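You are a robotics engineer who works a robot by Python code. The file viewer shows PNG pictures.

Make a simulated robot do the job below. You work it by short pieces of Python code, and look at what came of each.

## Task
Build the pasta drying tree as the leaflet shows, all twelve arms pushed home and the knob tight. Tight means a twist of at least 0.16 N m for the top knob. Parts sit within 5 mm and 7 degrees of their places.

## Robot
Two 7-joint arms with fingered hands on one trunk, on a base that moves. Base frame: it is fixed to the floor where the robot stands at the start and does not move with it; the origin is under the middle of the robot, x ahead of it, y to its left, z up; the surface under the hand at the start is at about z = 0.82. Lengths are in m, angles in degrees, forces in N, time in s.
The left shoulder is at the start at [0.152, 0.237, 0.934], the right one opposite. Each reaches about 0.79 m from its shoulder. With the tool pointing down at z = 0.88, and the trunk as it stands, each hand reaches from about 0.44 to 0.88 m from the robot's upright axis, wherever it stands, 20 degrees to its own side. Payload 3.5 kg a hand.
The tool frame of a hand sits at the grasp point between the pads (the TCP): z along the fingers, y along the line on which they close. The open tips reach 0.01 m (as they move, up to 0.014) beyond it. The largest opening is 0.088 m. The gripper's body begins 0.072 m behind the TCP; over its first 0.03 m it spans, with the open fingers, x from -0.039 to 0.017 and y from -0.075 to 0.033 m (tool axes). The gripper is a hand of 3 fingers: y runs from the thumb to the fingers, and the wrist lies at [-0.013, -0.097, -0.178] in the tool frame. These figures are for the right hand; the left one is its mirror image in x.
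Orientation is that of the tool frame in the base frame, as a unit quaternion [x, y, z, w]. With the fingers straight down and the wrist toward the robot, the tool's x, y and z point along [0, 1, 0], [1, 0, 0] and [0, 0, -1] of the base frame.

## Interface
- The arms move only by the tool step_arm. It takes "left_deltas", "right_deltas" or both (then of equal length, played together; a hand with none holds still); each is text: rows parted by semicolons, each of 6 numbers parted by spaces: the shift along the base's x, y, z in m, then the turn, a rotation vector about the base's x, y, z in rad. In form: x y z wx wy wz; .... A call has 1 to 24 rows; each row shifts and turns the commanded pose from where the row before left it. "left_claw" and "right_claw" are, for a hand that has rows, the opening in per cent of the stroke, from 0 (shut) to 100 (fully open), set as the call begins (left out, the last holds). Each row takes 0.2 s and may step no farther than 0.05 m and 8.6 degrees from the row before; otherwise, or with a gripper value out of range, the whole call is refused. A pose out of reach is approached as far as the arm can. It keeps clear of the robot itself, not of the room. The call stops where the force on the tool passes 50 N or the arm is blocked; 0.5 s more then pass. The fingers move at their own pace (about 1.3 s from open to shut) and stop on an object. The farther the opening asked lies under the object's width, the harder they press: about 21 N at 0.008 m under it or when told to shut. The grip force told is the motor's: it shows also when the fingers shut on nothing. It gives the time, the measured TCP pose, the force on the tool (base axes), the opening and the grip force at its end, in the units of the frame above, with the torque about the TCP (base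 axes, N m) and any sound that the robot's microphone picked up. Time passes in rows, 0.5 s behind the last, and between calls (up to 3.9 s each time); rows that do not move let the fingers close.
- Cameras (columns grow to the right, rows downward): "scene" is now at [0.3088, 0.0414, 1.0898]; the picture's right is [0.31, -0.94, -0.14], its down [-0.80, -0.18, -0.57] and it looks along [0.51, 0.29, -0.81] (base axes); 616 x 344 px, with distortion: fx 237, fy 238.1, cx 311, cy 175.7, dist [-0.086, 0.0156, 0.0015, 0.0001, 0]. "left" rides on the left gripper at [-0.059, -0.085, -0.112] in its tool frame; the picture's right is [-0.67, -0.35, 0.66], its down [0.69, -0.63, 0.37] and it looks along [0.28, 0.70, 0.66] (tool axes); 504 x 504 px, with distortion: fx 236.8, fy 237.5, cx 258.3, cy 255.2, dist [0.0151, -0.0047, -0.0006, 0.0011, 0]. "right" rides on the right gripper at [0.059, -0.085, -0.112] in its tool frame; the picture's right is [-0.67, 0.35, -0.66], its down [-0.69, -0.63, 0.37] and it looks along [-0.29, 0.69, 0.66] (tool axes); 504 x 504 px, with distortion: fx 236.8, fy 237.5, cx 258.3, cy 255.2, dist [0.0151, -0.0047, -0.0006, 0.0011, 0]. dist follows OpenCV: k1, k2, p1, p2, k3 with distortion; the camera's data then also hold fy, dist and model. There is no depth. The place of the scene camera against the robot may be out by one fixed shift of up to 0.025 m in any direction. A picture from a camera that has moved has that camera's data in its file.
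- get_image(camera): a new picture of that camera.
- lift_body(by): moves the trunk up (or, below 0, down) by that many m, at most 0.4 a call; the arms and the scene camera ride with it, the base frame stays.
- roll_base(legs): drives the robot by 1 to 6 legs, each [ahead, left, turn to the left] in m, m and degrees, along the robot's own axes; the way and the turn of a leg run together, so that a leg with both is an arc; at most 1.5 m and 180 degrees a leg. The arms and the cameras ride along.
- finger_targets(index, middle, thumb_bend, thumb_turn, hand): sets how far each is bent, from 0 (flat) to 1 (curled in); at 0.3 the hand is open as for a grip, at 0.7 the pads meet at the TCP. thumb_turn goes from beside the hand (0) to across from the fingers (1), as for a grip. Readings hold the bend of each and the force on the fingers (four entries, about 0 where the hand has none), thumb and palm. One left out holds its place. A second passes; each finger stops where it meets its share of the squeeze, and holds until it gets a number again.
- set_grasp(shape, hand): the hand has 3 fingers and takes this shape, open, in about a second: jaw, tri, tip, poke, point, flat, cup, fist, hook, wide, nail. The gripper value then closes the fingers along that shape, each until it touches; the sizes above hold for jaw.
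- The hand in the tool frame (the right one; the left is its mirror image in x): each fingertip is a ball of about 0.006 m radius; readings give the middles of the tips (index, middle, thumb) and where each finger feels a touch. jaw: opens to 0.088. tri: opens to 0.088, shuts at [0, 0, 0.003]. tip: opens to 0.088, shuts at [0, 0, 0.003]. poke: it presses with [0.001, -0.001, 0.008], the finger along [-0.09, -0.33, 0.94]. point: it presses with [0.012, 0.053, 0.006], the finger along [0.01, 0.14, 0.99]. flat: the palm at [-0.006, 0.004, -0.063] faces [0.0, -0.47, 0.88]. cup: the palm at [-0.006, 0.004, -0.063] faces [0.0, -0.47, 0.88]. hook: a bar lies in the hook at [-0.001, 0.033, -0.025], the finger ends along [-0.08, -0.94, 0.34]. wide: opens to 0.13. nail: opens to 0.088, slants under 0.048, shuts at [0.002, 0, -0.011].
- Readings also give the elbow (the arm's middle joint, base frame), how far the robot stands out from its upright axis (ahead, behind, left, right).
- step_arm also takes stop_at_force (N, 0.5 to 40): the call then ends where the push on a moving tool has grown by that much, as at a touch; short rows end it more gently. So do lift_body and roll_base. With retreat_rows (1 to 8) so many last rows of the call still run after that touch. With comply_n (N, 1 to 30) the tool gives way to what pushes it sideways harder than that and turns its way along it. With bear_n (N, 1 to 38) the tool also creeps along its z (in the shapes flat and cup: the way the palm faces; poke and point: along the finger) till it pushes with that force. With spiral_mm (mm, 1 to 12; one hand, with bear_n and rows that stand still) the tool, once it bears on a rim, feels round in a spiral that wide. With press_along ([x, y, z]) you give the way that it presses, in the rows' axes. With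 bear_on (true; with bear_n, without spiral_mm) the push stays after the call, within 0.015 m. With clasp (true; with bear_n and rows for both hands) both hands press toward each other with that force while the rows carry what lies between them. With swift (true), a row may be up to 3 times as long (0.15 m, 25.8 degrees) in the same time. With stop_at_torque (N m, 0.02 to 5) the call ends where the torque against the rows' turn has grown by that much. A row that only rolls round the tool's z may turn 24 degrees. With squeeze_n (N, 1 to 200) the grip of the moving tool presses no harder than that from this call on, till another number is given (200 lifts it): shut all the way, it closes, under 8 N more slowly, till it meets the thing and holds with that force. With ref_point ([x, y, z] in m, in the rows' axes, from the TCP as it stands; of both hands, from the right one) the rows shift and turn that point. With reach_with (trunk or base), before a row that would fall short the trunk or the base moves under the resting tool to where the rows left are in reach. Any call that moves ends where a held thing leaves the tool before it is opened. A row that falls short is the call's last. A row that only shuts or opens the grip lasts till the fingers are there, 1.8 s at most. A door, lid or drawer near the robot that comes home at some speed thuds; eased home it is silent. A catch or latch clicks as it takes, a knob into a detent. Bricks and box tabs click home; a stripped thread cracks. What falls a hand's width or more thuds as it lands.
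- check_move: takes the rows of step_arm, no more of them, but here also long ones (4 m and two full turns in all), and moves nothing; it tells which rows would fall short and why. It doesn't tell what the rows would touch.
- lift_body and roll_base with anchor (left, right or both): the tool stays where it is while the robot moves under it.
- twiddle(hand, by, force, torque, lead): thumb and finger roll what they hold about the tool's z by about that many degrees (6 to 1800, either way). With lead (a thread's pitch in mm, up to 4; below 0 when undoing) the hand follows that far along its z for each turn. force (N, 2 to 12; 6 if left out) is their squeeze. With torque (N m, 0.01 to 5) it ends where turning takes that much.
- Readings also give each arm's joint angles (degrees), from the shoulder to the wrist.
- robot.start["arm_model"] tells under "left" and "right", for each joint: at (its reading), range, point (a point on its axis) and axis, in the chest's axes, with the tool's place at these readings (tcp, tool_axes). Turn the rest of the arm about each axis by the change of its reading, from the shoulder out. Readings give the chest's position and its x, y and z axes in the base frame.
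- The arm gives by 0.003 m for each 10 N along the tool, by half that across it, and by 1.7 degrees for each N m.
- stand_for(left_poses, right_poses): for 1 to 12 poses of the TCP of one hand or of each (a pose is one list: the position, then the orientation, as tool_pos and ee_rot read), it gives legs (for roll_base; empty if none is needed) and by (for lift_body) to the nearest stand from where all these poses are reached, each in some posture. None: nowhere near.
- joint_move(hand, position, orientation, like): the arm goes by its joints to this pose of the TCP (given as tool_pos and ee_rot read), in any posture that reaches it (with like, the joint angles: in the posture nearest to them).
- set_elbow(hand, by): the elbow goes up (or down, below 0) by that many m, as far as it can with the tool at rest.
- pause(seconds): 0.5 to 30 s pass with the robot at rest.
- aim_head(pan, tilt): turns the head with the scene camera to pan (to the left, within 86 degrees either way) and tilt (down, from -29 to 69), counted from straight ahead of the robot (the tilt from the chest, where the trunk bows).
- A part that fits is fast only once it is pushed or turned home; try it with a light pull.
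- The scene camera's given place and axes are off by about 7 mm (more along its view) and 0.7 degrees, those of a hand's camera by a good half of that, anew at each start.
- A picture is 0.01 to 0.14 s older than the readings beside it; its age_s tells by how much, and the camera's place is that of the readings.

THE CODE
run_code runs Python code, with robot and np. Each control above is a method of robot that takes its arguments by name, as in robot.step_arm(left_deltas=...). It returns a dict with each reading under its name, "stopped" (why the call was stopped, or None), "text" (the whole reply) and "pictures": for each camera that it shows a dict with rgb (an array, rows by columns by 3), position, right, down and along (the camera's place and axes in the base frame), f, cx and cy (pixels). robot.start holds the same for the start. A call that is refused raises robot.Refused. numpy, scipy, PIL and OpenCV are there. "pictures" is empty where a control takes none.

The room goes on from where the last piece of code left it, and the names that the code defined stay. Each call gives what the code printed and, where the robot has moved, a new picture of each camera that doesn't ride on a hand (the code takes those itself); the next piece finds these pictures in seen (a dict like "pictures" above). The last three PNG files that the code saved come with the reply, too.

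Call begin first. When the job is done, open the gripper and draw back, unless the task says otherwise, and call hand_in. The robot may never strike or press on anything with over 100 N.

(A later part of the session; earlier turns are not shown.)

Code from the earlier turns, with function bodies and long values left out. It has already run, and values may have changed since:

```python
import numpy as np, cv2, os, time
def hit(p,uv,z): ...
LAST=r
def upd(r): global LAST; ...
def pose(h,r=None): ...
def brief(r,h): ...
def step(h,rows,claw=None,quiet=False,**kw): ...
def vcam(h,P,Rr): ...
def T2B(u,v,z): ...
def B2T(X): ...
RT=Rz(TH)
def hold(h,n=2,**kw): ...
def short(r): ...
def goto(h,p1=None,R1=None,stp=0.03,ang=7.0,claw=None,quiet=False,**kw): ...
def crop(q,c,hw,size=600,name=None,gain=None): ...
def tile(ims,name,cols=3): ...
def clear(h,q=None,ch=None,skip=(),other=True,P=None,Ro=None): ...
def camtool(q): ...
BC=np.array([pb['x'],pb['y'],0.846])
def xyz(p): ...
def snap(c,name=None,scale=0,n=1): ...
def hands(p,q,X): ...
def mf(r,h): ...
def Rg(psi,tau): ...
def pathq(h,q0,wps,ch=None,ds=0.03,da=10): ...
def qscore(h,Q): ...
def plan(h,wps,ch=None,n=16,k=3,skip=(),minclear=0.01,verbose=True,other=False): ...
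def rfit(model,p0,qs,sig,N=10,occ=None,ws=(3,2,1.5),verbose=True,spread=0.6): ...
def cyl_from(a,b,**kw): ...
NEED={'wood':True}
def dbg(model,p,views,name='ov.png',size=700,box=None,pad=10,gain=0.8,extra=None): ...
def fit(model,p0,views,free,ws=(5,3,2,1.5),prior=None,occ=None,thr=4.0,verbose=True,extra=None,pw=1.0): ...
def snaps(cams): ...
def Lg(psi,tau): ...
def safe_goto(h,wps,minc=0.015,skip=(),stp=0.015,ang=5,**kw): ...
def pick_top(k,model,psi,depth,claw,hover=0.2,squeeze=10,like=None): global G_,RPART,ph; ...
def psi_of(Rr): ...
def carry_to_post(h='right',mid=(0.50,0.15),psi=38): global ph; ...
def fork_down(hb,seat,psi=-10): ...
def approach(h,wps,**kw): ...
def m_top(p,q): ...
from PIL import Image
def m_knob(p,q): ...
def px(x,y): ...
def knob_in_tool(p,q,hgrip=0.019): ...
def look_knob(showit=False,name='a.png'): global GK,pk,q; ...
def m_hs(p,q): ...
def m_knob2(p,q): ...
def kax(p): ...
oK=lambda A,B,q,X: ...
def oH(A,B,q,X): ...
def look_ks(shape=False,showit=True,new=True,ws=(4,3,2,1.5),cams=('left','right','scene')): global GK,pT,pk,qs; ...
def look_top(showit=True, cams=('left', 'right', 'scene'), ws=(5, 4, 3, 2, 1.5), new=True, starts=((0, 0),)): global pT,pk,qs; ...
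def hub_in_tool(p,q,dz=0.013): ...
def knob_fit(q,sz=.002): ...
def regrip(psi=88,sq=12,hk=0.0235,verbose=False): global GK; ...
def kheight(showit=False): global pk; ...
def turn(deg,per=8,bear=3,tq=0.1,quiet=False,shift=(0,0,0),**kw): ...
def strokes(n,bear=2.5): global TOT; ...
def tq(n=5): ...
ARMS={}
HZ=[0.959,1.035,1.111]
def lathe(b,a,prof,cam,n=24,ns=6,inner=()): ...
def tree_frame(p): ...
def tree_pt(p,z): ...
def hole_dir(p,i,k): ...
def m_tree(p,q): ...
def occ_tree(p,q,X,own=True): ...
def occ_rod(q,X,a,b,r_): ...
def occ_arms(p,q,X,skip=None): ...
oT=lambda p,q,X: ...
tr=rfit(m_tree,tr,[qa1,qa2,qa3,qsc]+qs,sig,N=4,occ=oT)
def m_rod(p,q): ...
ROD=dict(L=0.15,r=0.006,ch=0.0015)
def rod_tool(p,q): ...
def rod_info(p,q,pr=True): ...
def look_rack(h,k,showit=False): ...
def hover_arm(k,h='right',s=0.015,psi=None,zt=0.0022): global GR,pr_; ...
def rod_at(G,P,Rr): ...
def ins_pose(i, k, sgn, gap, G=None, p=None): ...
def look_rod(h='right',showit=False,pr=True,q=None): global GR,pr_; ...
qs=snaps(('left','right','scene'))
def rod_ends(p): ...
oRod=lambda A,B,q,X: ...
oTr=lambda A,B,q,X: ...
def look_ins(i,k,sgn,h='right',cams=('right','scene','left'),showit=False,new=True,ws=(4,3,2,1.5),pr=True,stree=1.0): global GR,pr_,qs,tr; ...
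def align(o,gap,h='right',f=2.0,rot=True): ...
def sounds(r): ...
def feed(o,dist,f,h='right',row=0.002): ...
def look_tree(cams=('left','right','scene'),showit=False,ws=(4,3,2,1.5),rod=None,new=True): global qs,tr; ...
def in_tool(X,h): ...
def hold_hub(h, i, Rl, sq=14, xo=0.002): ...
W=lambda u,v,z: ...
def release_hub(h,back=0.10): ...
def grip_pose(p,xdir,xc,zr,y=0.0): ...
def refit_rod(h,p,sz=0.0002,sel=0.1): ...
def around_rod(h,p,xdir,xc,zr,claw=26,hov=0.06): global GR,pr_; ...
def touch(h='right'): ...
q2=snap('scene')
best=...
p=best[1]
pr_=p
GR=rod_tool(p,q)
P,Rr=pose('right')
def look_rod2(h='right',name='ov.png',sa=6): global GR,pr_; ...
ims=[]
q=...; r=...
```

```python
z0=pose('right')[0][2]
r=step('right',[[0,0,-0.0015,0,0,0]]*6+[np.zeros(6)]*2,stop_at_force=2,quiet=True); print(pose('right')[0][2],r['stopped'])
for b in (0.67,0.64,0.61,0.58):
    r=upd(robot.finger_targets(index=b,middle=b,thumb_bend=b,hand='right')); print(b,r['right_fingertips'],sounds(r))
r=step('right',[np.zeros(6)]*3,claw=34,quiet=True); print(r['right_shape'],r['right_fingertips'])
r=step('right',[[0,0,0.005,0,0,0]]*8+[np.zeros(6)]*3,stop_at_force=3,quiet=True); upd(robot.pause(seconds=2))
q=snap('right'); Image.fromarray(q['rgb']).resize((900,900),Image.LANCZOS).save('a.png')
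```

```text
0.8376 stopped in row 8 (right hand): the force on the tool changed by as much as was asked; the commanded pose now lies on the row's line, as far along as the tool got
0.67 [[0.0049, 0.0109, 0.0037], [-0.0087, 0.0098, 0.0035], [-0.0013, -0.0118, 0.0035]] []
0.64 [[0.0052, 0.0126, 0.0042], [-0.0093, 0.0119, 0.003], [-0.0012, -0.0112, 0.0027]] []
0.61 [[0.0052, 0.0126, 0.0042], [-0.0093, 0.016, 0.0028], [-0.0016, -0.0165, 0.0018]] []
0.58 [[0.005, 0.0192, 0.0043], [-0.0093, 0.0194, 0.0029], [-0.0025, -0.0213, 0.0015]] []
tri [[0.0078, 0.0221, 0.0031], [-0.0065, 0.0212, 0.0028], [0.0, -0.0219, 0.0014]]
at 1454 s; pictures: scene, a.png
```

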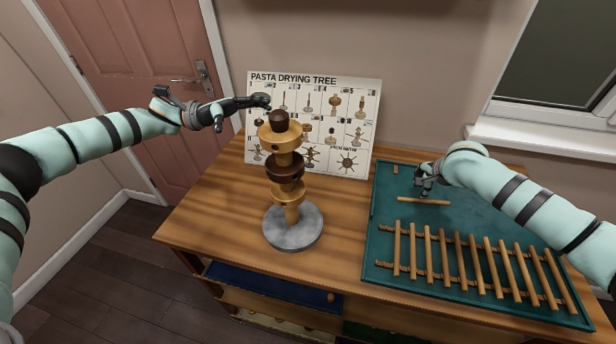

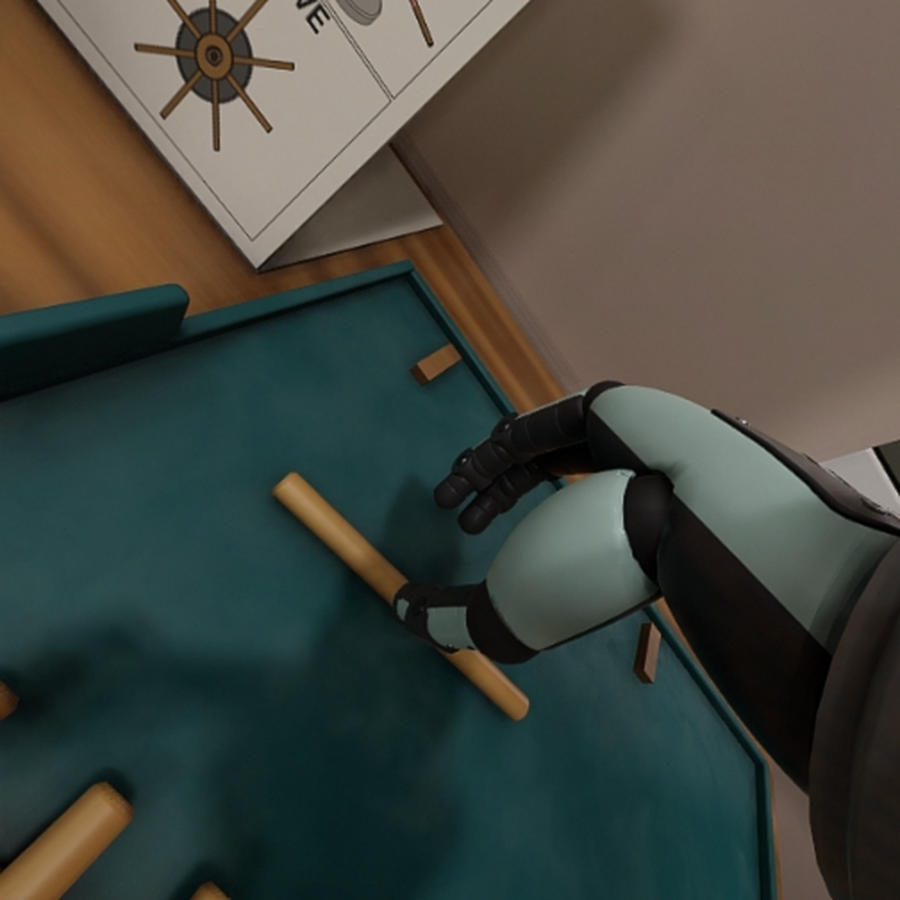

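```python
NEED['wood']=True; q['usemask']=False
a_=hit(q,np.array([283,481])*504/900,0.8325); b_=hit(q,np.array([520,711])*504/900,0.8325)
pfl=rfit(m_rod,dict(cyl_from(a_,b_,**ROD),el=0),[q],dict(x=.002,y=.002,z=.001,az=2),occ=hands,N=5); print([B2T(e).round(4) for e in rod_ends(pfl)])
goto('right',T2B(0.58,-0.05,1.0),Rg(50,0),stp=0.025,quiet=True)
Rl=Lg(58,90); Hs=tree_pt(tr,0.906); zl=Rl.apply([0,0,1])
pl=plan('left',[(Hs-zl*0.13+[0,0,0.06],Rl),(Hs-zl*0.09,Rl),(Hs,Rl)],skip=('stack','post'),k=4,n=24)
P,Rr=pose('left'); print(B2T(P),LAST['left_joint angles'])
mid=(T2B(0.38,0.56,1.06),Lg(0,90))
Q=pathq('left',LAST['left_joint angles'],[(P,Rr),mid,(Hs-zl*0.13+[0,0,0.06],Rl),(Hs-zl*0.09,Rl),(Hs,Rl)]); print(None if Q is None else (round(qscore('left',Q)),Q[-1].round(),min(clear('left',qq,skip=('stack',)) for qq in Q)))
```

```text
{'x': 0.6185, 'y': 0.1653, 'z': 0.8327, 'az': 115.0327}
   n,inl [(43, 41)] med [0.29]
[array([ 0.6472, -0.1162,  0.8327]), array([0.6306, 0.0328, 0.8327])]
    10 [-26, 26, -15, 137, 113, 33, -27] -> [-5, 9, -19, 111, 104, 30, -26] (0.019, 'base') ('jpath', (-0.006, 'h2'))
    9 [-11, 55, -37, 138, 96, 70, -14] -> [9, 36, -44, 112, 99, 65, -16] (0.019, 'base') ('jpath', (-0.004, 'h3'))
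    8 [67, 64, -130, 139, 65, 152, -27] -> [82, 37, -135, 112, 105, 144, 2] (0.019, 'base') ('jpath', (-0.019, 'knobtop'))
    8 [65, 65, -127, 139, 9, -149, -83] -> [72, 45, -121, 113, 18, -133, -86] (0.019, 'base') ('jpath', (-0.03, 'table'))
[0.5235 0.389  1.114 ] [63.0, 74.5, -67.6, 71.8, -14.5, 80.6, 141.4]
(7, array([ 30.,  49., -70., 113.,  98.,  92., -12.]), (0.019, 'base'))
at 1456 s; pictures: scene
```

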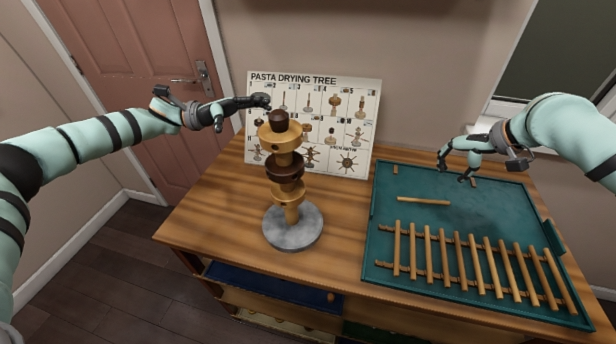

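```python
def lw(psi,back,z,tau=90,h='left'):
    Rl=Lg(psi,tau) if h=='left' else Rg(psi,tau); return (tree_pt(tr,z)-Rl.apply([0,0,back]),Rl)
for wps in ([lw(-20,0.12,1.0),lw(0,0.12,0.93),lw(20,0.10,0.91),lw(40,0.05,0.906),lw(58,0.03,0.906)],[lw(-15,0.12,0.92),lw(10,0.10,0.908),lw(35,0.05,0.906),lw(58,0.03,0.906)]):
    Q=pathq('left',LAST['left_joint angles'],[pose('left')]+wps); print(None if Q is None else (round(qscore('left',Q)),Q[-1].round(),min(clear('left',qq,skip=('stack',)) for qq in Q),np.abs(Q[:,5]).min(),Q[:,3].max()))
ok=safe_goto('left',wps,minc=0.012,skip=('stack',),stp=0.015,stop_at_force=4); print(ok,LAST['left_joint angles'])
if ok:
    hold('left',2); look_tree(showit=True); print((in_tool(tree_pt(tr,0.906),'left')*1000).round(1))
```

```text
(8, array([-15., -15.,  -1., 115.,  35.,  -8.,  45.]), (0.032, 'h1'), np.float64(6.513744418982051), np.float64(115.60803804917124))
(4, array([-15., -14.,  -2., 115.,  25.,  -7.,  55.]), (0.022, 'table'), np.float64(0.5836637869611234), np.float64(115.42794531830083))
path 4 (0.022, 'table') [-15, -14, -2, 115, 25, -7, 55]
True [-13.8, -1.8, -9.8, 115.9, -53.2, -13.7, 145.3]
  tree [(112, 96), (23, 23), (165, 139)] foot [-0.2 -0.3  0. ] top [-1.6 -1.2  0. ] yaws [22.8 66.9 23.6]
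[-0.8  0.1 29.5]
at 1474 s; pictures: scene, ov.png
```

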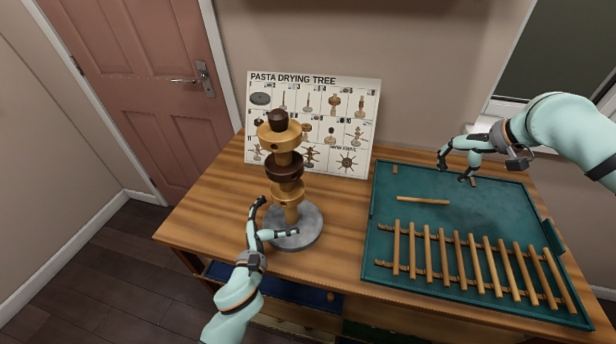

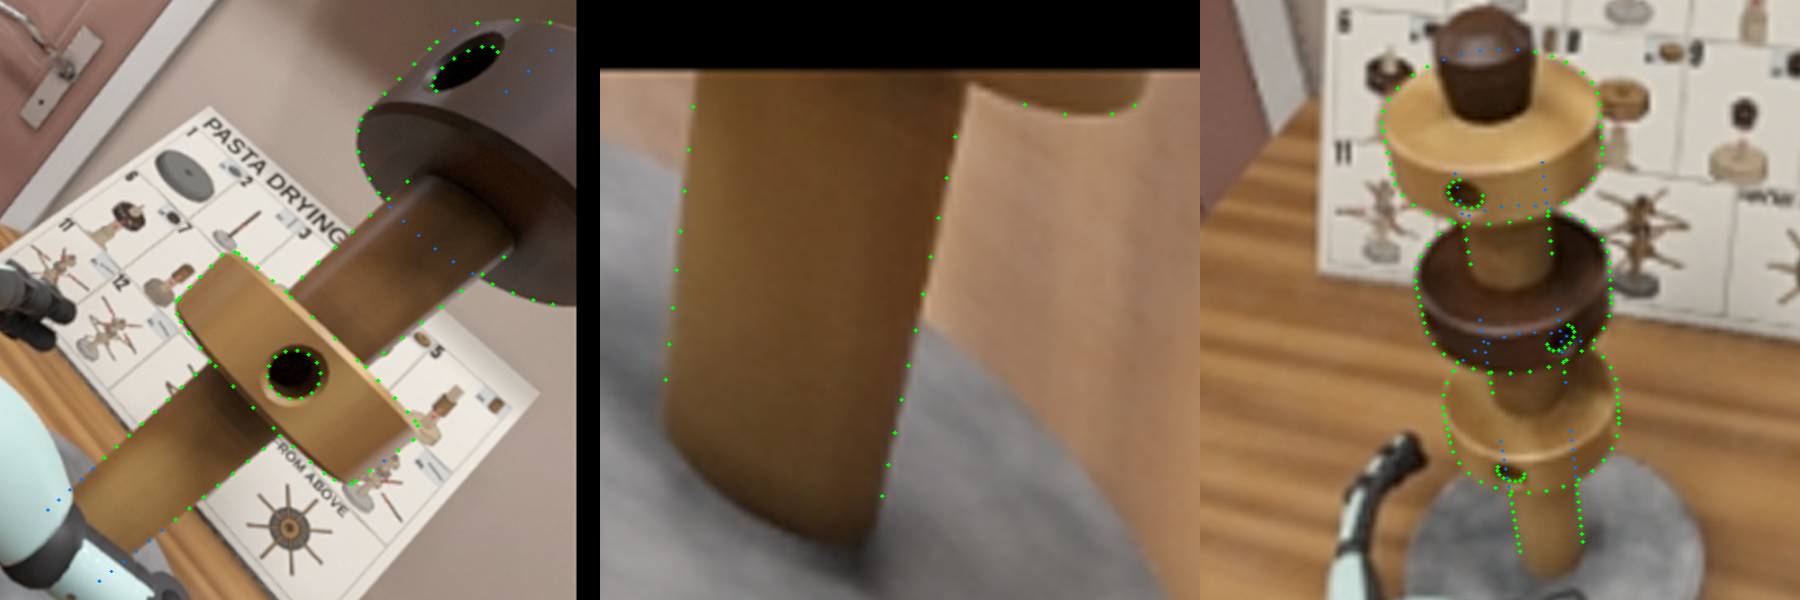

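```python
def close_on(h,z,sq=14,gz=0.002,claw=55):
    step(h,[np.zeros(6)]*3,claw=claw,quiet=True)
    for it in range(3):
        c=in_tool(tree_pt(tr,z),h); e_=c-np.array([0,-0.001,gz]); print('  in tool',(c*1000).round(1))
        if it and np.linalg.norm(e_[1:])<0.0012: break
        if it==2: break
        d=pose(h)[1].apply(e_); n=int(np.ceil(np.linalg.norm(d)/0.006)); r=step(h,[np.r_[d/n,0,0,0]]*n+[np.zeros(6)]*3,stop_at_force=2.5,quiet=True)
        if r['stopped'] or short(r): brief(r,h); return False
        look_tree()
    step(h,[np.zeros(6)]*8,claw=0,squeeze_n=7,quiet=True); r=step(h,[np.zeros(6)]*4,claw=0,squeeze_n=sq,quiet=True); look_tree(); print('  held',(in_tool(tree_pt(tr,z),h)*1000).round(1),mf(r,h),r[h+'_finger forces']); touch(h); return True
print(close_on('left',0.906))
print(LAST['right_shape'],around_rod('right',ARMS[1],W(-1,0,0),-0.020,0.003))
```

```text
in tool [-0.8  0.1 29.5]
  tree [(97, 80), (20, 18), (158, 134)] foot [-0.5 -0.6  0. ] top [-1.5 -1.1  0. ] yaws [22.8 67.3 23.6]
  in tool [ 0.7 -1.8  2.2]
  tree [(95, 75), (21, 20), (154, 129)] foot [-0.5 -1.1  0.1] top [-3.2 -2.1  0.1] yaws [22.  67.2 23.2]
  held [ 0.5 -2.8  2.1] [ 0.5  0.5 -0.3] [8.9, 5.6, 0.0, 0.1, 13.7, 0.0]
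     touch [[-5.1, 14.9, 2.8], [9.6, 14.5, 3.1], [0.4, -19.3, 2.2]] open 0.0267 bend [0.59, 0.59, 0.56, 1.0]
True
  rod: centre x -20.9 at x=0 y,z [ 0.9 32.7] yaw,pitch [ 0.1 -0.1] [(43, 43)] tips [[7.8, 18.5, 3.7], [-7.3, 16.9, 2.5], [0.3, -17.9, 1.4]] [0.1, 0.0] 0.0
  rod: centre x -19.6 at x=0 y,z [-0.4  3.2] yaw,pitch [-0.  -0.1] [(43, 41)] tips [[7.8, 18.5, 3.7], [-7.3, 16.9, 2.5], [0.3, -17.9, 1.4]] [0.1, 0.0] 0.1
tri True
at 1489 s; pictures: scene, ov.png
```

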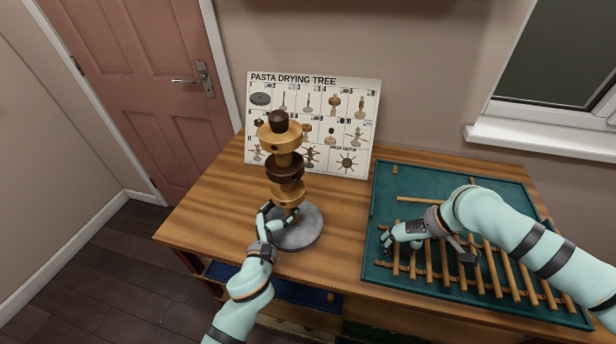

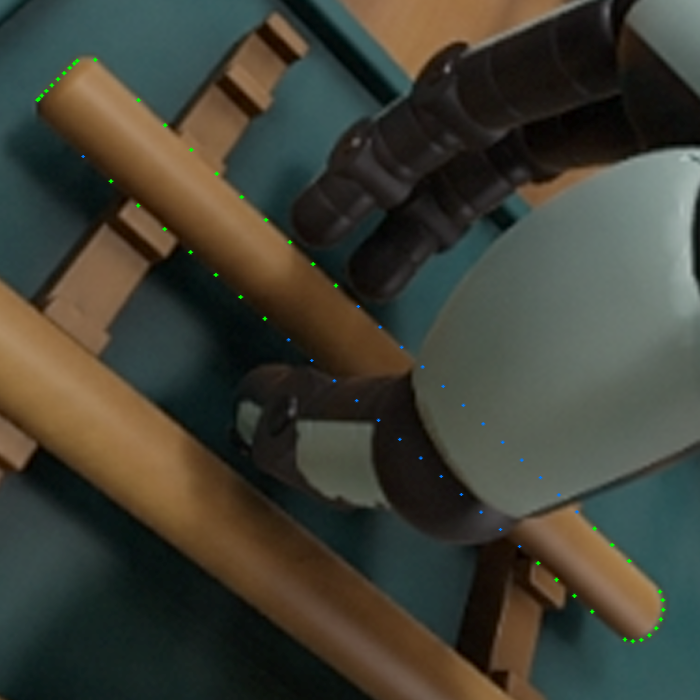

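```python
r=step('right',[np.zeros(6)]*6,claw=0,squeeze_n=8,quiet=True); print(mf(r,'right')); look_rod(); touch()
r=step('right',[[0,0,0.002,0,0,0]]*4+[np.zeros(6)]*2,stop_at_force=3,quiet=True); look_rod(); touch()
for i in range(6):
    upd(robot.pause(seconds=2)); look_rod()
touch()
```

```text
[-0.57  1.33  0.56]
  rod: centre x -19.7 at x=0 y,z [-0.7  2.9] yaw,pitch [-0.1 -0.2] [(44, 44)] tips [[7.3, 9.1, 3.9], [-8.5, 10.3, 3.4], [-0.7, -10.4, 1.5]] [5.5, 3.3] 6.9
     touch [[6.5, 5.5, 4.1], [-8.7, 6.2, 3.1], [-0.1, -6.1, 2.5]] open 0.0079 bend [0.66, 0.67, 0.66, 1.0]
  rod: centre x -19.8 at x=0 y,z [-1.1  3. ] yaw,pitch [-0.6 -0.1] [(44, 44)] tips [[7.3, 9.1, 3.9], [-8.0, 8.5, 3.4], [-0.4, -11.3, 1.7]] [4.4, 3.1] 7.4
     touch [[6.9, 4.6, 4.2], [-8.6, 4.8, 3.4], [0.1, -6.9, 1.4]] open 0.008 bend [0.67, 0.67, 0.65, 1.0]
  rod: centre x -20.1 at x=0 y,z [-1.1  3.3] yaw,pitch [-3.2  0.1] [(43, 40)] tips [[7.3, 9.1, 3.9], [-6.8, 10.7, 3.4], [-0.5, -11.0, 1.4]] [3.6, 3.3] 6.8
  rod: centre x -20.1 at x=0 y,z [-1.2  3.1] yaw,pitch [-2.7  0. ] [(44, 41)] tips [[7.3, 9.1, 3.9], [-7.1, 9.3, 2.6], [-0.5, -11.0, 1.4]] [3.9, 3.0] 7.0
  rod: centre x -19.7 at x=0 y,z [-1.4  2.9] yaw,pitch [-1.6  0.1] [(44, 43)] tips [[7.3, 9.1, 3.9], [-7.1, 9.3, 2.6], [0.3, -10.9, 1.2]] [4.2, 2.7] 6.8
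  rod: centre x -19.6 at x=0 y,z [-1.4  2.9] yaw,pitch [-1.2  0.2] [(45, 44)] tips [[7.3, 9.1, 3.9], [-7.1, 9.3, 2.6], [0.3, -10.9, 1.2]] [4.3, 2.6] 6.8
  rod: centre x -19.3 at x=0 y,z [-1.2  3. ] yaw,pitch [-2.8  1.3] [(44, 44)] tips [[8.6, 9.3, 4.1], [-6.9, 9.8, 3.0], [0.3, -10.9, 1.2]] [3.7, 3.3] 7.2
  rod: centre x -19.6 at x=0 y,z [-0.5  3.3] yaw,pitch [-1.6 -2.2] [(43, 39)] tips [[7.9, 9.1, 3.3], [-8.4, 10.8, 3.1], [0.3, -10.9, 1.2]] [4.5, 2.8] 7.2
     touch [[7.3, 5.3, 2.8], [-8.4, 5.9, 3.0], [0.3, -5.8, 2.1]] open 0.0092 bend [0.67, 0.66, 0.65, 1.0]
at 1505 s; pictures: scene
```

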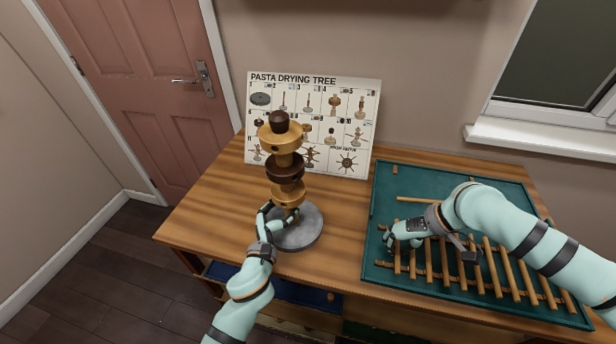

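```python
r=upd(robot.finger_targets(thumb_turn=1.0,hand='right')); print(r['stopped'],r['right_shape'],r['right_grasp_force']); look_rod(); touch()
for i in range(7):
    upd(robot.pause(seconds=2)); look_rod()
touch()
```

```text
None fingers 6.6
  rod: centre x -19.2 at x=0 y,z [-0.9  3. ] yaw,pitch [-0.3 -2.3] [(45, 43)] tips [[7.9, 9.1, 3.3], [-8.4, 10.8, 3.1], [1.3, -11.2, 1.7]] [4.5, 2.5] 7.0
     touch [[8.7, 4.4, 3.4], [-8.0, 4.8, 3.5], [1.2, -6.8, 2.3]] open 0.0058 bend [0.67, 0.67, 0.65, 1.0]
  rod: centre x -19.1 at x=0 y,z [-0.9  3. ] yaw,pitch [ 0.1 -2.3] [(45, 43)] tips [[7.9, 9.1, 3.3], [-8.3, 8.9, 2.7], [1.3, -11.2, 1.7]] [4.6, 2.4] 6.9
  rod: centre x -19.1 at x=0 y,z [-1.   2.9] yaw,pitch [ 0.1 -2.3] [(44, 44)] tips [[7.9, 9.1, 3.3], [-8.3, 8.9, 2.7], [1.3, -11.2, 1.7]] [4.6, 2.4] 6.9
  rod: centre x -19.1 at x=0 y,z [-1.   2.9] yaw,pitch [ 0.1 -2.3] [(44, 43)] tips [[7.9, 9.1, 3.3], [-8.3, 8.9, 2.7], [1.3, -11.2, 1.7]] [4.5, 2.4] 6.9
  rod: centre x -19.1 at x=0 y,z [-1.   2.9] yaw,pitch [ 0.1 -2.3] [(44, 43)] tips [[7.9, 9.1, 3.3], [-8.3, 8.9, 2.7], [1.3, -11.2, 1.7]] [4.5, 2.4] 6.9
  rod: centre x -19.1 at x=0 y,z [-0.9  3. ] yaw,pitch [ 0.1 -2.3] [(45, 45)] tips [[7.9, 9.1, 3.3], [-8.3, 8.9, 2.7], [1.3, -11.2, 1.7]] [4.5, 2.4] 6.9
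  rod: centre x -19.1 at x=0 y,z [-0.9  3. ] yaw,pitch [ 0.1 -2.3] [(44, 43)] tips [[7.9, 9.1, 3.3], [-8.3, 8.9, 2.7], [1.3, -11.2, 1.7]] [4.5, 2.4] 6.9
  rod: centre x -19.1 at x=0 y,z [-1.   2.9] yaw,pitch [ 0.1 -2.3] [(44, 42)] tips [[7.9, 9.1, 3.3], [-8.3, 8.9, 2.7], [1.3, -11.2, 1.7]] [4.5, 2.4] 6.9
     touch [[8.3, 4.9, 3.8], [-8.1, 4.7, 2.5], [0.6, -7.4, 1.7]] open 0.0058 bend [0.67, 0.67, 0.65, 1.0]
at 1520 s; pictures: scene
```

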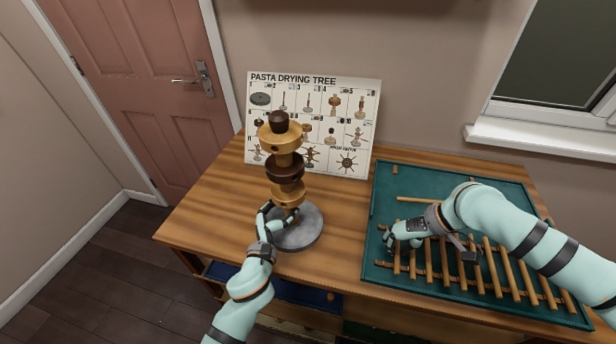

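```python
P,Rr=pose('right'); P1,R1=ins_pose(0,3,1,0.035); P2_,_=ins_pose(0,3,1,-0.022)
Q=pathq('right',LAST['right_joint angles'],[(P,Rr),(P+[0,0,0.11],Rr),(P1,R1),(P2_,R1)]); print(round(qscore('right',Q)),[clear('right',qq,skip=('rack','table')) for qq in Q[-4:]])
ok=safe_goto('right',[(P+[0,0,0.11],Rr),(P1,R1)],minc=0.015,skip=('rack','table'),stp=0.02); hold('right',2); look_rod()
P1,R1=ins_pose(0,3,1,0.008); goto('right',P1,R1,stp=0.006,quiet=True,stop_at_force=2); hold('right',3)
o=look_ins(0,3,1,showit=True)
sv=(dict(pr_),GR,dict(tr),list(qs)); qs=qs[:2]; print('right+scene only'); look_ins(0,3,1,new=False); qs=qs[:1]; print('right only'); look_ins(0,3,1,new=False); pr_,GR,tr,qs=sv
```

```text
36 [(0.08, 'h2'), (0.053, 'h3'), (0.039, 'h2'), (0.01, 'h2')]
path 36 (0.053, 'h3') [80, 23, -69, 98, 76, -112, 118]
  rod: centre x -18.8 at x=0 y,z [-1.2  2.9] yaw,pitch [ 0.3 -2.7] [(44, 44)] tips [[7.9, 9.1, 3.3], [-8.3, 8.9, 2.7], [1.3, -11.2, 1.7]] [4.6, 2.4] 6.9
  [(95, 84), (141, 113), (123, 99)] gap,side,up mm [9.1 3.7 1.2] yaw,pitch 0.1 -0.2 | tree [-2.4 -1.1  0. ] [ 0.3 -0.5 21.9] | grip [-19.1  -1.1   4.1] [ 0.4 -2.6]
right+scene only
  [(94, 82), (142, 118)] gap,side,up mm [9.1 4.5 0. ] yaw,pitch 0.0 0.3 | tree [-2.5 -1.2  0. ] [ 0.4 -0.6 21.7] | grip [-19.1  -0.8   4.6] [ 0.6 -2.2]
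right only
  [(94, 83)] gap,side,up mm [9.1 4.5 0.2] yaw,pitch 0.0 0.3 | tree [-2.4 -1.4 -0.1] [ 0.4 -0.6 21.7] | grip [-19.1  -0.8   4.6] [ 0.6 -2.3]
at 1529 s; pictures: scene, ov.png
```

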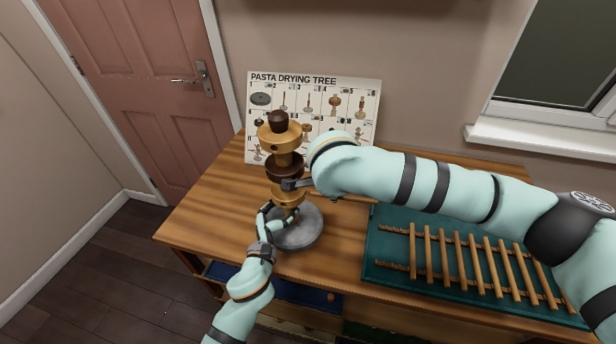

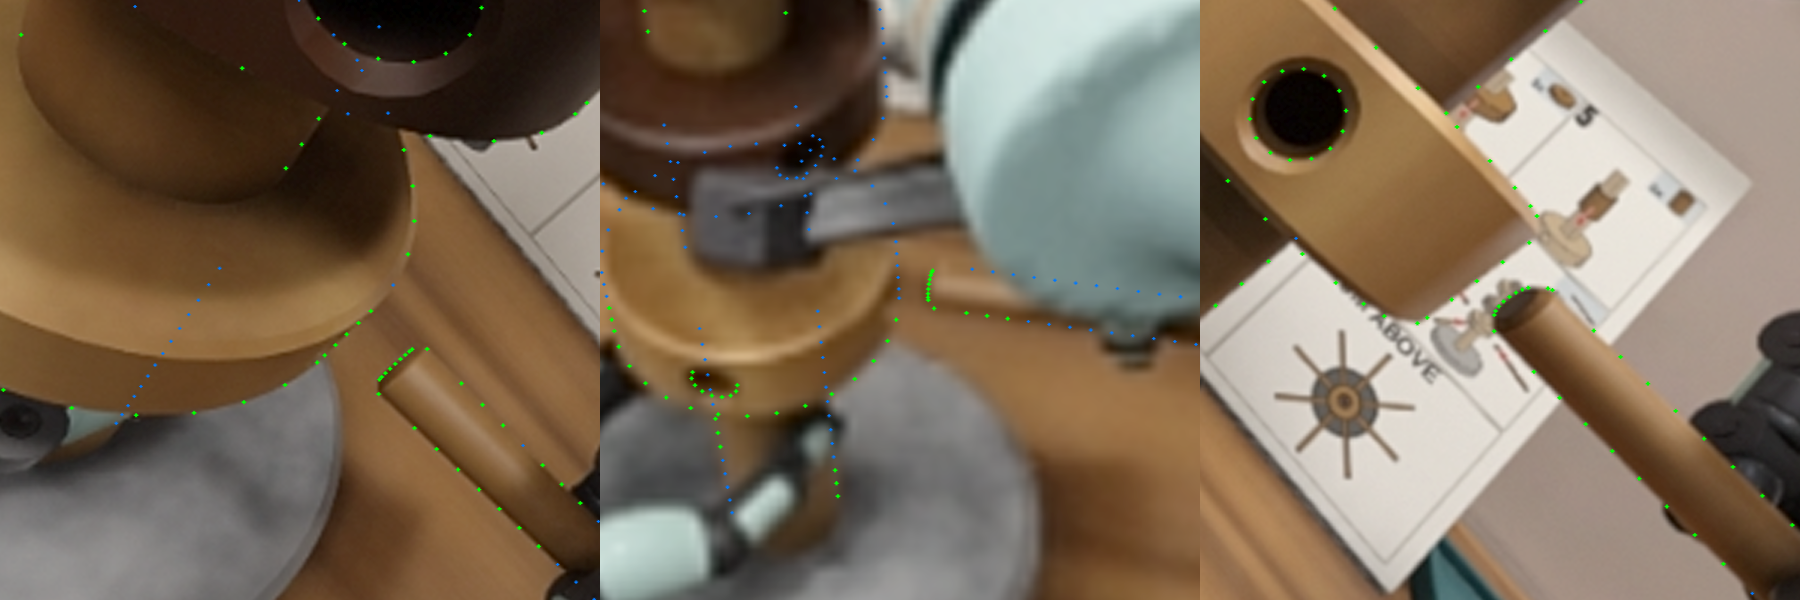

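```python
def gvec(yaw,pitch): a=np.array([1,np.tan(np.radians(yaw)),np.tan(np.radians(pitch))]); return a/np.linalg.norm(a)
a_=gvec(0.2,-2.5); GR=(np.array([0,-0.0011,0.0029])+a_*-0.019,a_); GF=GR
def look_fix(i,k,sgn,h='right',cams=('right','scene','left'),new=True,showit=False,pr=True,G=None):
    global qs,pr_
    G=G or GF
    if new: qs=snaps(cams)
    qh=[q for q in qs if q['cam']==h][0]; P,Rr=camtool(qh); look_tree(new=False,rod=rod_at(G,P,Rr)) if pr=='all' else quietly(look_tree,new=False,rod=rod_at(G,P,Rr))
    P=P+qh['toff']; pr_=rod_at(G,P,Rr); aw=Rr.apply(G[1])*sgn; tip=xyz(pr_)+aw*ROD['L']/2; d=hole_dir(tr,i,k); up=tree_frame(tr)[:,2]; sd=np.cross(up,d); e=tip-tree_pt(tr,HZ[i])
    out=dict(gap=e@d-0.04,side=e@sd,up=e@up,yaw=np.degrees(-aw@sd),pitch=np.degrees(-aw@up),tip=tip,aw=aw,d=d,sd=sd,upv=up,q=tr['_q'])
    if pr: print(' ',tr['_q'],'gap,side,up',np.round([out['gap']*1000,out['side']*1000,out['up']*1000],1),'yaw,pitch',round(out['yaw'],1),round(out['pitch'],1),'| hub',(RT.inv().apply(tree_pt(tr,HZ[i])-np.r_[BC[:2],HZ[i]])*1000).round(1),np.round([tr['rx'],tr['ry'],tr['a%d'%i]],1))
    if showit:
        hm=tree_pt(tr,HZ[i])+d*0.04; mm=lambda p,q: (lambda X,T,v:(X-q['toff'],T,v))(*m_tree(p,q))
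        dbg(mm,tr,qs,size=600,box=[hm+d*0.05,hm-d*0.04,hm+up*0.03,hm-up*0.03,hm+sd*0.03,hm-sd*0.03],extra=lambda q:(lambda X,T,v:(X-q['toff'],T,v))(*m_rod(pr_,q)))
    return out
import io,contextlib
def quietly(f,*a,**k):
    with contextlib.redirect_stdout(io.StringIO()): return f(*a,**k)
def left_check(o,c='left'):
    q=[q for q in qs if q['cam']==c][0]; NEED['wood']=False; p0=dict(pr_); 
    for j,kk in enumerate('xyz'): p0[kk]-=q['toff'][j]
    p=fit(m_rod,p0,[q],['z','el'],ws=(3,2,1.5),occ=lambda p,q,X: oRod(p,tr,q,X),prior=dict(z=(p0['z'],.003),el=(p0['el'],.5)),verbose=False)
    e0,e1=rod_ends(p0),rod_ends(p); j=int(np.linalg.norm(e0[1]-o['tip'])<np.linalg.norm(e0[0]-o['tip'])); print('    %s camera: tip higher by'%c,round((e1[j][2]-e0[j][2])*1000,2),p['_q']); return e1[j][2]-e0[j][2]
o=look_fix(0,3,1,new=False); left_check(o)
align(o,0.003); o=look_fix(0,3,1,showit=True); left_check(o)
```

```text
[(55, 45), (102, 93), (96, 73)] gap,side,up [8.9 3.6 1.3] yaw,pitch 0.3 -0.0 | hub [-2.4 -1.1  0.1] [ 0.3 -0.5 21.9]
    left camera: tip higher by -0.2 [(27, 25)]
  [(58, 47), (92, 83), (98, 78)] gap,side,up [ 3.8 -1.3  0.2] yaw,pitch 0.3 -0.1 | hub [-2.4 -1.   0.2] [ 0.2 -0.4 21.9]
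    left camera: tip higher by -0.36 [(24, 21)]
at 1530 s; pictures: scene, ov.png
```

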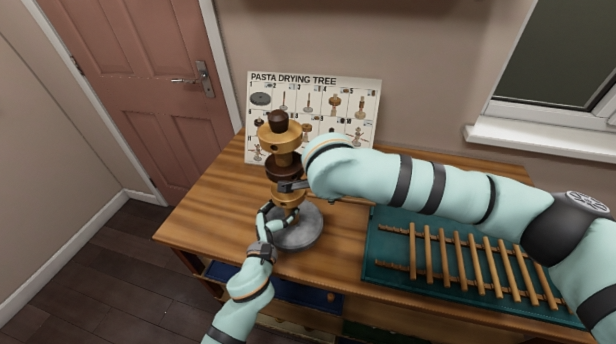

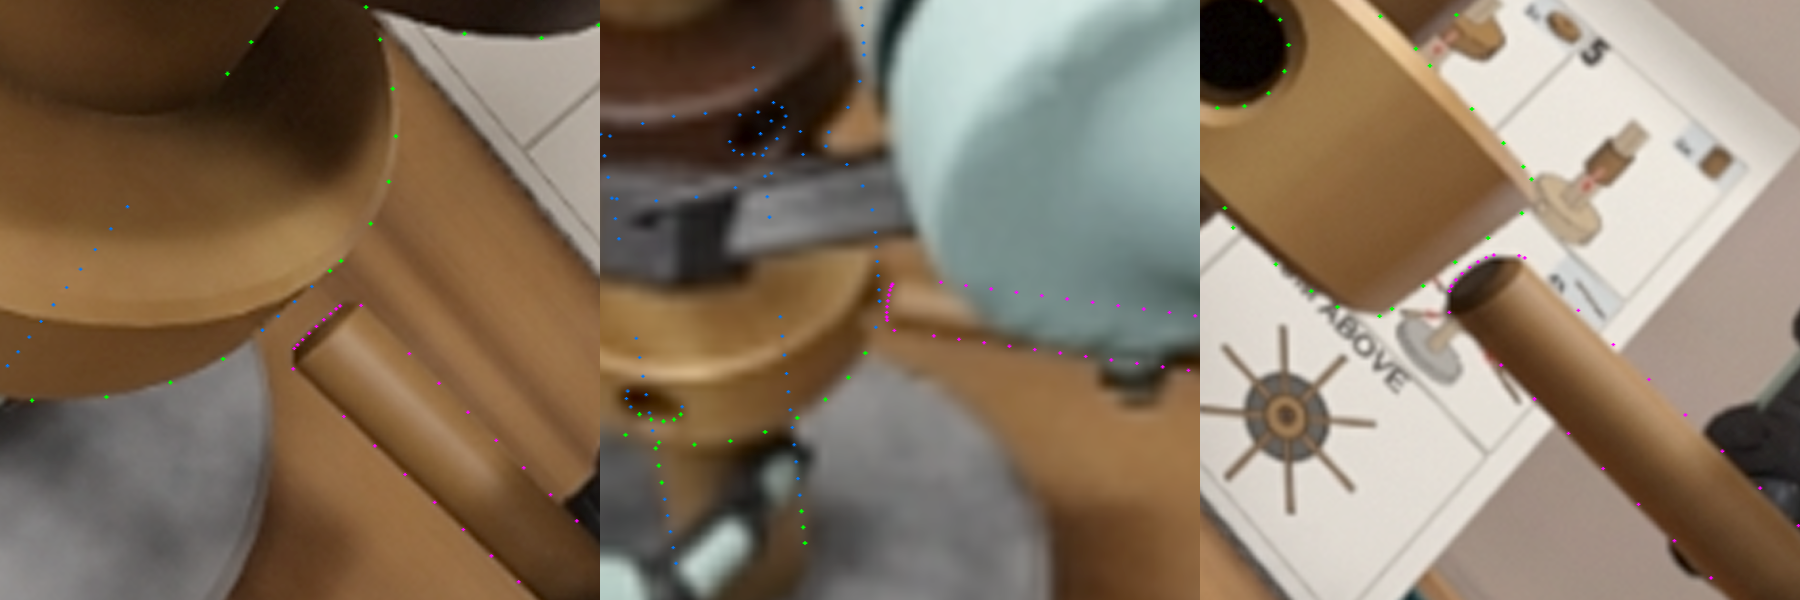

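```python
for j in range(4):
    if max(abs(o['side']),abs(o['up']))<0.0005 and o['gap']<0.003: break
    o['side']*=0.75; o['up']*=0.75; align(o,0.0022,rot=False); o=look_fix(0,3,1)
for j in range(8):
    r=feed(o,0.0015,3,row=0.0008); F=mf(r,'right'); o=look_fix(0,3,1,showit=True); left_check(o); look_rod(q=qs[0])
    if r['stopped'] or F@o['d']>1.5: break
```

```text
[(57, 46), (92, 83), (96, 74)] gap,side,up [ 1.5  0.3 -1.6] yaw,pitch 0.3 -0.1 | hub [-2.5 -1.   0. ] [ 0.2 -0.5 21.9]
  [(57, 45), (92, 84), (96, 71)] gap,side,up [ 1.6 -0.5 -0.1] yaw,pitch 0.3 -0.1 | hub [-2.5 -1.   0.2] [ 0.3 -0.5 21.9]
  fed 1.4 F ax,side,up [-0.3 -0.4 -0.4]   []
  [(59, 45), (93, 82), (96, 73)] gap,side,up [ 0.   0.3 -1.1] yaw,pitch 0.4 -0.1 | hub [-2.5 -1.2  0.2] [ 0.3 -0.5 21.8]
    left camera: tip higher by -0.31 [(16, 14)]
  rod: centre x -19.3 at x=0 y,z [-1.1  2.9] yaw,pitch [ 0.2 -2.9] [(34, 33)] tips [[7.9, 9.1, 3.3], [-8.3, 8.9, 2.7], [1.3, -11.2, 1.7]] [4.7, 2.4] 6.9
  fed 1.3 F ax,side,up [0.1 0.1 0. ]   []
  [(60, 48), (88, 78), (96, 72)] gap,side,up [-1.9  0.7 -0.3] yaw,pitch 0.4 -0.0 | hub [-2.5 -1.2  0.2] [ 0.4 -0.5 21.8]
    left camera: tip higher by -0.13 [(16, 14)]
  rod: centre x -19.2 at x=0 y,z [-1.1  2.9] yaw,pitch [ 0.2 -3.2] [(32, 32)] tips [[7.9, 9.1, 3.3], [-8.3, 8.9, 2.7], [1.3, -11.2, 1.7]] [4.5, 2.3] 6.9
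  fed 1.7 F ax,side,up [-0.1 -0.2 -0.1]   []
  [(67, 55), (85, 77), (96, 73)] gap,side,up [-3.3 -0.1 -0.4] yaw,pitch 0.4 0.1 | hub [-2.5 -1.2  0.1] [ 0.4 -0.5 21.8]
    left camera: tip higher by 0.01 [(16, 13)]
  rod: centre x -19.2 at x=0 y,z [-1.2  2.7] yaw,pitch [ 0.1 -3.5] [(33, 33)] tips [[7.9, 9.1, 3.3], [-8.3, 8.9, 2.7], [1.3, -11.2, 1.7]] [4.6, 2.4] 6.9
  fed 1.7 F ax,side,up [ 0.2 -0.5  0.2]   []
  [(68, 52), (81, 75), (96, 72)] gap,side,up [-4.5 -0.7 -0.6] yaw,pitch 0.4 0.0 | hub [-2.6 -1.2  0.1] [ 0.4 -0.5 21.8]
    left camera: tip higher by 0.23 [(16, 14)]
  rod: centre x -19.3 at x=0 y,z [-1.3  2.7] yaw,pitch [ 0.6 -3.8] [(31, 31)] tips [[7.9, 9.1, 3.3], [-8.3, 8.9, 2.7], [1.3, -11.2, 1.7]] [4.6, 2.3] 6.9
  fed -0.0 F ax,side,up [0.  0.5 0.1]   []
  [(70, 56), (81, 75), (96, 70)] gap,side,up [-5.6 -0.6 -0.2] yaw,pitch 0.4 0.1 | hub [-2.5 -1.2  0.1] [ 0.4 -0.6 21.8]
    left camera: tip higher by -0.07 [(16, 14)]
  rod: centre x -19.4 at x=0 y,z [-1.4  2.6] yaw,pitch [ 0.5 -3.5] [(31, 31)] tips [[7.9, 9.1, 3.3], [-8.3, 8.9, 2.7], [1.3, -11.2, 1.7]] [4.6, 2.2] 6.9
  fed 1.7 F ax,side,up [ 0.2 -0.1  0.1]   []
  [(67, 54), (78, 72), (96, 71)] gap,side,up [-6.8 -0.6  0.1] yaw,pitch 0.4 0.0 | hub [-2.6 -1.2  0.1] [ 0.4 -0.5 21.8]
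    left camera: tip higher by -0.15 [(16, 15)]
  rod: centre x -19.5 at x=0 y,z [-1.4  2.5] yaw,pitch [ 0.4 -3.4] [(29, 29)] tips [[7.9, 9.1, 3.3], [-8.3, 8.9, 2.7], [1.3, -11.2, 1.7]] [4.8, 2.3] 6.9
  fed 2.5 F ax,side,up [-0.   0.3 -0.3]   []
  [(71, 58), (78, 71), (96, 71)] gap,side,up [-9.  -0.4 -0.8] yaw,pitch 0.5 0.1 | hub [-2.5 -1.3 -0. ] [ 0.5 -0.5 21.7]
    left camera: tip higher by 0.31 [(15, 13)]
  rod: centre x -19.3 at x=0 y,z [-1.3  2.7] yaw,pitch [ 0.6 -4. ] [(33, 33)] tips [[7.9, 9.1, 3.3], [-8.3, 8.9, 2.7], [1.3, -11.2, 1.7]] [4.5, 2.4] 6.9
  fed 1.2 F ax,side,up [-0.1  0.3 -0.2]   []
  [(64, 50), (78, 72), (95, 71)] gap,side,up [-11.6  -0.6  -0.1] yaw,pitch 0.2 0.0 | hub [-2.5 -0.8  0.1] [ 0.3 -0.5 21.8]
    left camera: tip higher by -0.1 [(15, 14)]
  rod: centre x -19.5 at x=0 y,z [-1.4  2.6] yaw,pitch [ 0.4 -3.6] [(31, 31)] tips [[7.9, 9.1, 3.3], [-8.3, 8.9, 2.7], [1.3, -11.2, 1.7]] [4.5, 2.4] 6.9
at 1541 s; pictures: scene, ov.png
```

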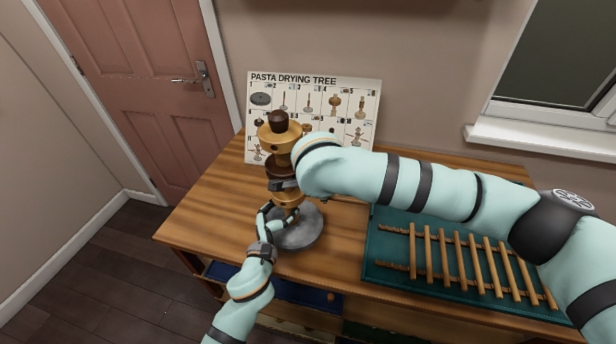

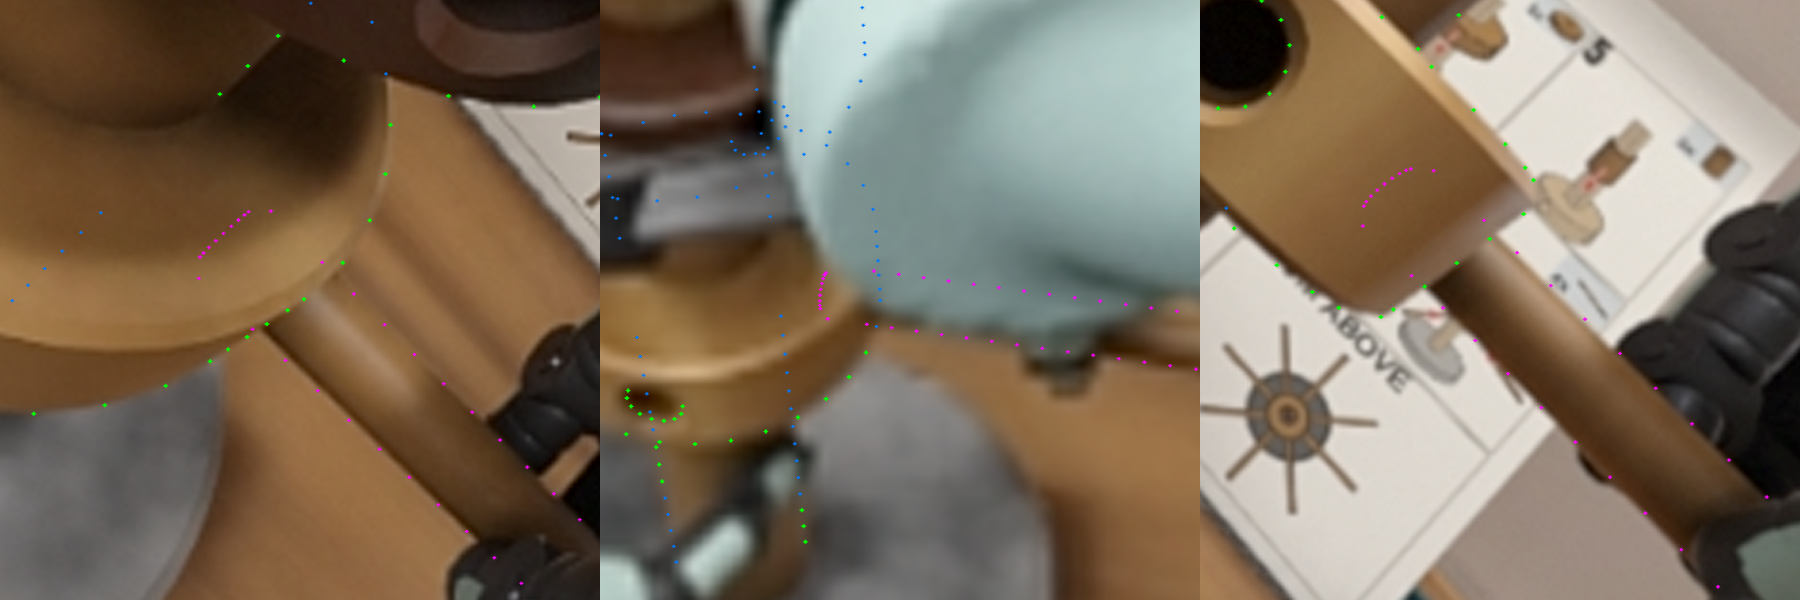

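```python
for j in range(8):
    r=feed(o,0.002,3,row=0.001); F=mf(r,'right'); o=look_fix(0,3,1,showit=True); look_rod(q=qs[0]); print('   ',clear('right',LAST['right_joint angles']),'leftF',mf(r,'left'))
    if r['stopped'] or F@o['d']>1.2 or clear('right',LAST['right_joint angles'])[0]<0.004: break
```

```text
fed 2.2 F ax,side,up [0.3 0.3 0.1]   []
  [(62, 49), (76, 69), (94, 69)] gap,side,up [-12.9  -0.5  -0.9] yaw,pitch 0.4 0.1 | hub [-2.8 -1.   0.1] [ 0.5 -0.5 21.8]
  rod: centre x -19.2 at x=0 y,z [-1.2  2.8] yaw,pitch [ 0.7 -4.3] [(29, 29)] tips [[7.9, 9.1, 3.3], [-8.3, 8.9, 2.7], [1.3, -11.2, 1.7]] [4.5, 2.5] 7.0
    (0.021, 'h2') leftF [1.11 0.35 1.03]
  fed 2.4 F ax,side,up [ 0.  -0.4 -0.1]   []
  [(63, 48), (75, 66), (92, 68)] gap,side,up [-14.2  -0.   -0.7] yaw,pitch 0.3 -0.0 | hub [-2.7 -0.8  0.1] [ 0.4 -0.6 21.8]
  rod: centre x -19.4 at x=0 y,z [-1.2  2.8] yaw,pitch [ 0.5 -4. ] [(28, 28)] tips [[7.9, 9.1, 3.3], [-8.3, 8.9, 2.7], [1.3, -11.2, 1.7]] [4.4, 2.5] 7.0
    (0.02, 'h2') leftF [ 0.67 -0.13 -0.33]
  fed 0.9 F ax,side,up [-0.1 -0.2 -0. ]   []
  [(64, 49), (75, 71), (93, 68)] gap,side,up [-15.7   0.3   0. ] yaw,pitch 0.4 0.0 | hub [-2.8 -1.   0.1] [ 0.4 -0.6 21.7]
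  rod: centre x -19.6 at x=0 y,z [-1.3  2.7] yaw,pitch [ 0.2 -3.5] [(27, 27)] tips [[7.9, 9.1, 3.3], [-8.3, 8.9, 2.7], [1.3, -11.2, 1.7]] [4.4, 2.5] 6.9
    (0.018, 'h2') leftF [ 0.62 -0.19  0.32]
  fed 1.5 F ax,side,up [ 0.2 -0.2 -0.5]   []
  [(63, 49), (74, 69), (93, 67)] gap,side,up [-17.2   0.1   0.5] yaw,pitch 0.3 0.0 | hub [-3.  -0.9  0.2] [ 0.4 -0.5 21.8]
  rod: centre x -19.6 at x=0 y,z [-1.3  2.7] yaw,pitch [ 0.3 -3.5] [(25, 25)] tips [[7.9, 9.1, 3.3], [-8.3, 8.9, 2.7], [1.3, -11.2, 1.7]] [4.5, 2.6] 7.0
    (0.016, 'h2') leftF [ 0.37 -0.02  0.02]
  fed 2.2 F ax,side,up [0.4 0.3 0.1]   []
  [(63, 50), (74, 67), (93, 66)] gap,side,up [-20.5   0.1  -0.6] yaw,pitch 0.6 0.0 | hub [-2.8 -1.2  0.2] [ 0.4 -0.6 21.7]
  rod: centre x -19.5 at x=0 y,z [-1.2  2.8] yaw,pitch [ 0.5 -4.1] [(25, 25)] tips [[7.9, 9.1, 3.3], [-8.3, 8.9, 2.7], [1.3, -11.2, 1.7]] [4.4, 2.4] 7.0
    (0.013, 'h2') leftF [ 0.39 -0.21  0.11]
  fed 1.8 F ax,side,up [ 0.4 -0.2  0.1]   []
  [(63, 52), (73, 67), (94, 70)] gap,side,up [-22.   -0.6  -0.7] yaw,pitch 0.3 0.0 | hub [-3.  -0.7  0.3] [ 0.5 -0.6 21.8]
  rod: centre x -19.4 at x=0 y,z [-1.  3.] yaw,pitch [ 0.7 -4.3] [(25, 25)] tips [[7.9, 9.1, 3.3], [-8.3, 8.9, 2.7], [1.3, -11.2, 1.7]] [4.7, 2.3] 7.0
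    (0.012, 'h2') leftF [ 1.09  0.38 -0.03]
  fed 2.9 F ax,side,up [0.6 0.5 0.1]   []
  [(63, 46), (72, 64), (95, 75)] gap,side,up [-23.9  -0.1  -0.9] yaw,pitch 0.4 -0.0 | hub [-2.7 -0.5  0. ] [ 0.2 -0.5 21.7]
  rod: centre x -19.3 at x=0 y,z [-1.   3.1] yaw,pitch [ 0.6 -4.3] [(25, 25)] tips [[7.9, 9.1, 3.3], [-8.3, 8.9, 2.7], [1.3, -11.2, 1.7]] [4.6, 2.4] 7.1
    (0.01, 'h2') leftF [ 0.15  0.26 -0.14]
  fed 1.5 F ax,side,up [ 1.4 -0.3  0. ]   []
  [(48, 34), (72, 66), (93, 73)] gap,side,up [-24.6  -0.4  -0.3] yaw,pitch 0.2 -0.6 | hub [-3.1  0.5  0.1] [-0.2 -0.8 21.8]
  rod: centre x -19.5 at x=0 y,z [-1.   3.2] yaw,pitch [ 0.2 -3.8] [(25, 25)] tips [[7.9, 9.1, 3.3], [-8.3, 8.9, 2.7], [1.3, -11.2, 1.7]] [4.5, 2.5] 7.1
    (0.008, 'h2') leftF [0.57 1.43 0.35]
at 1549 s; pictures: scene, ov.png
```

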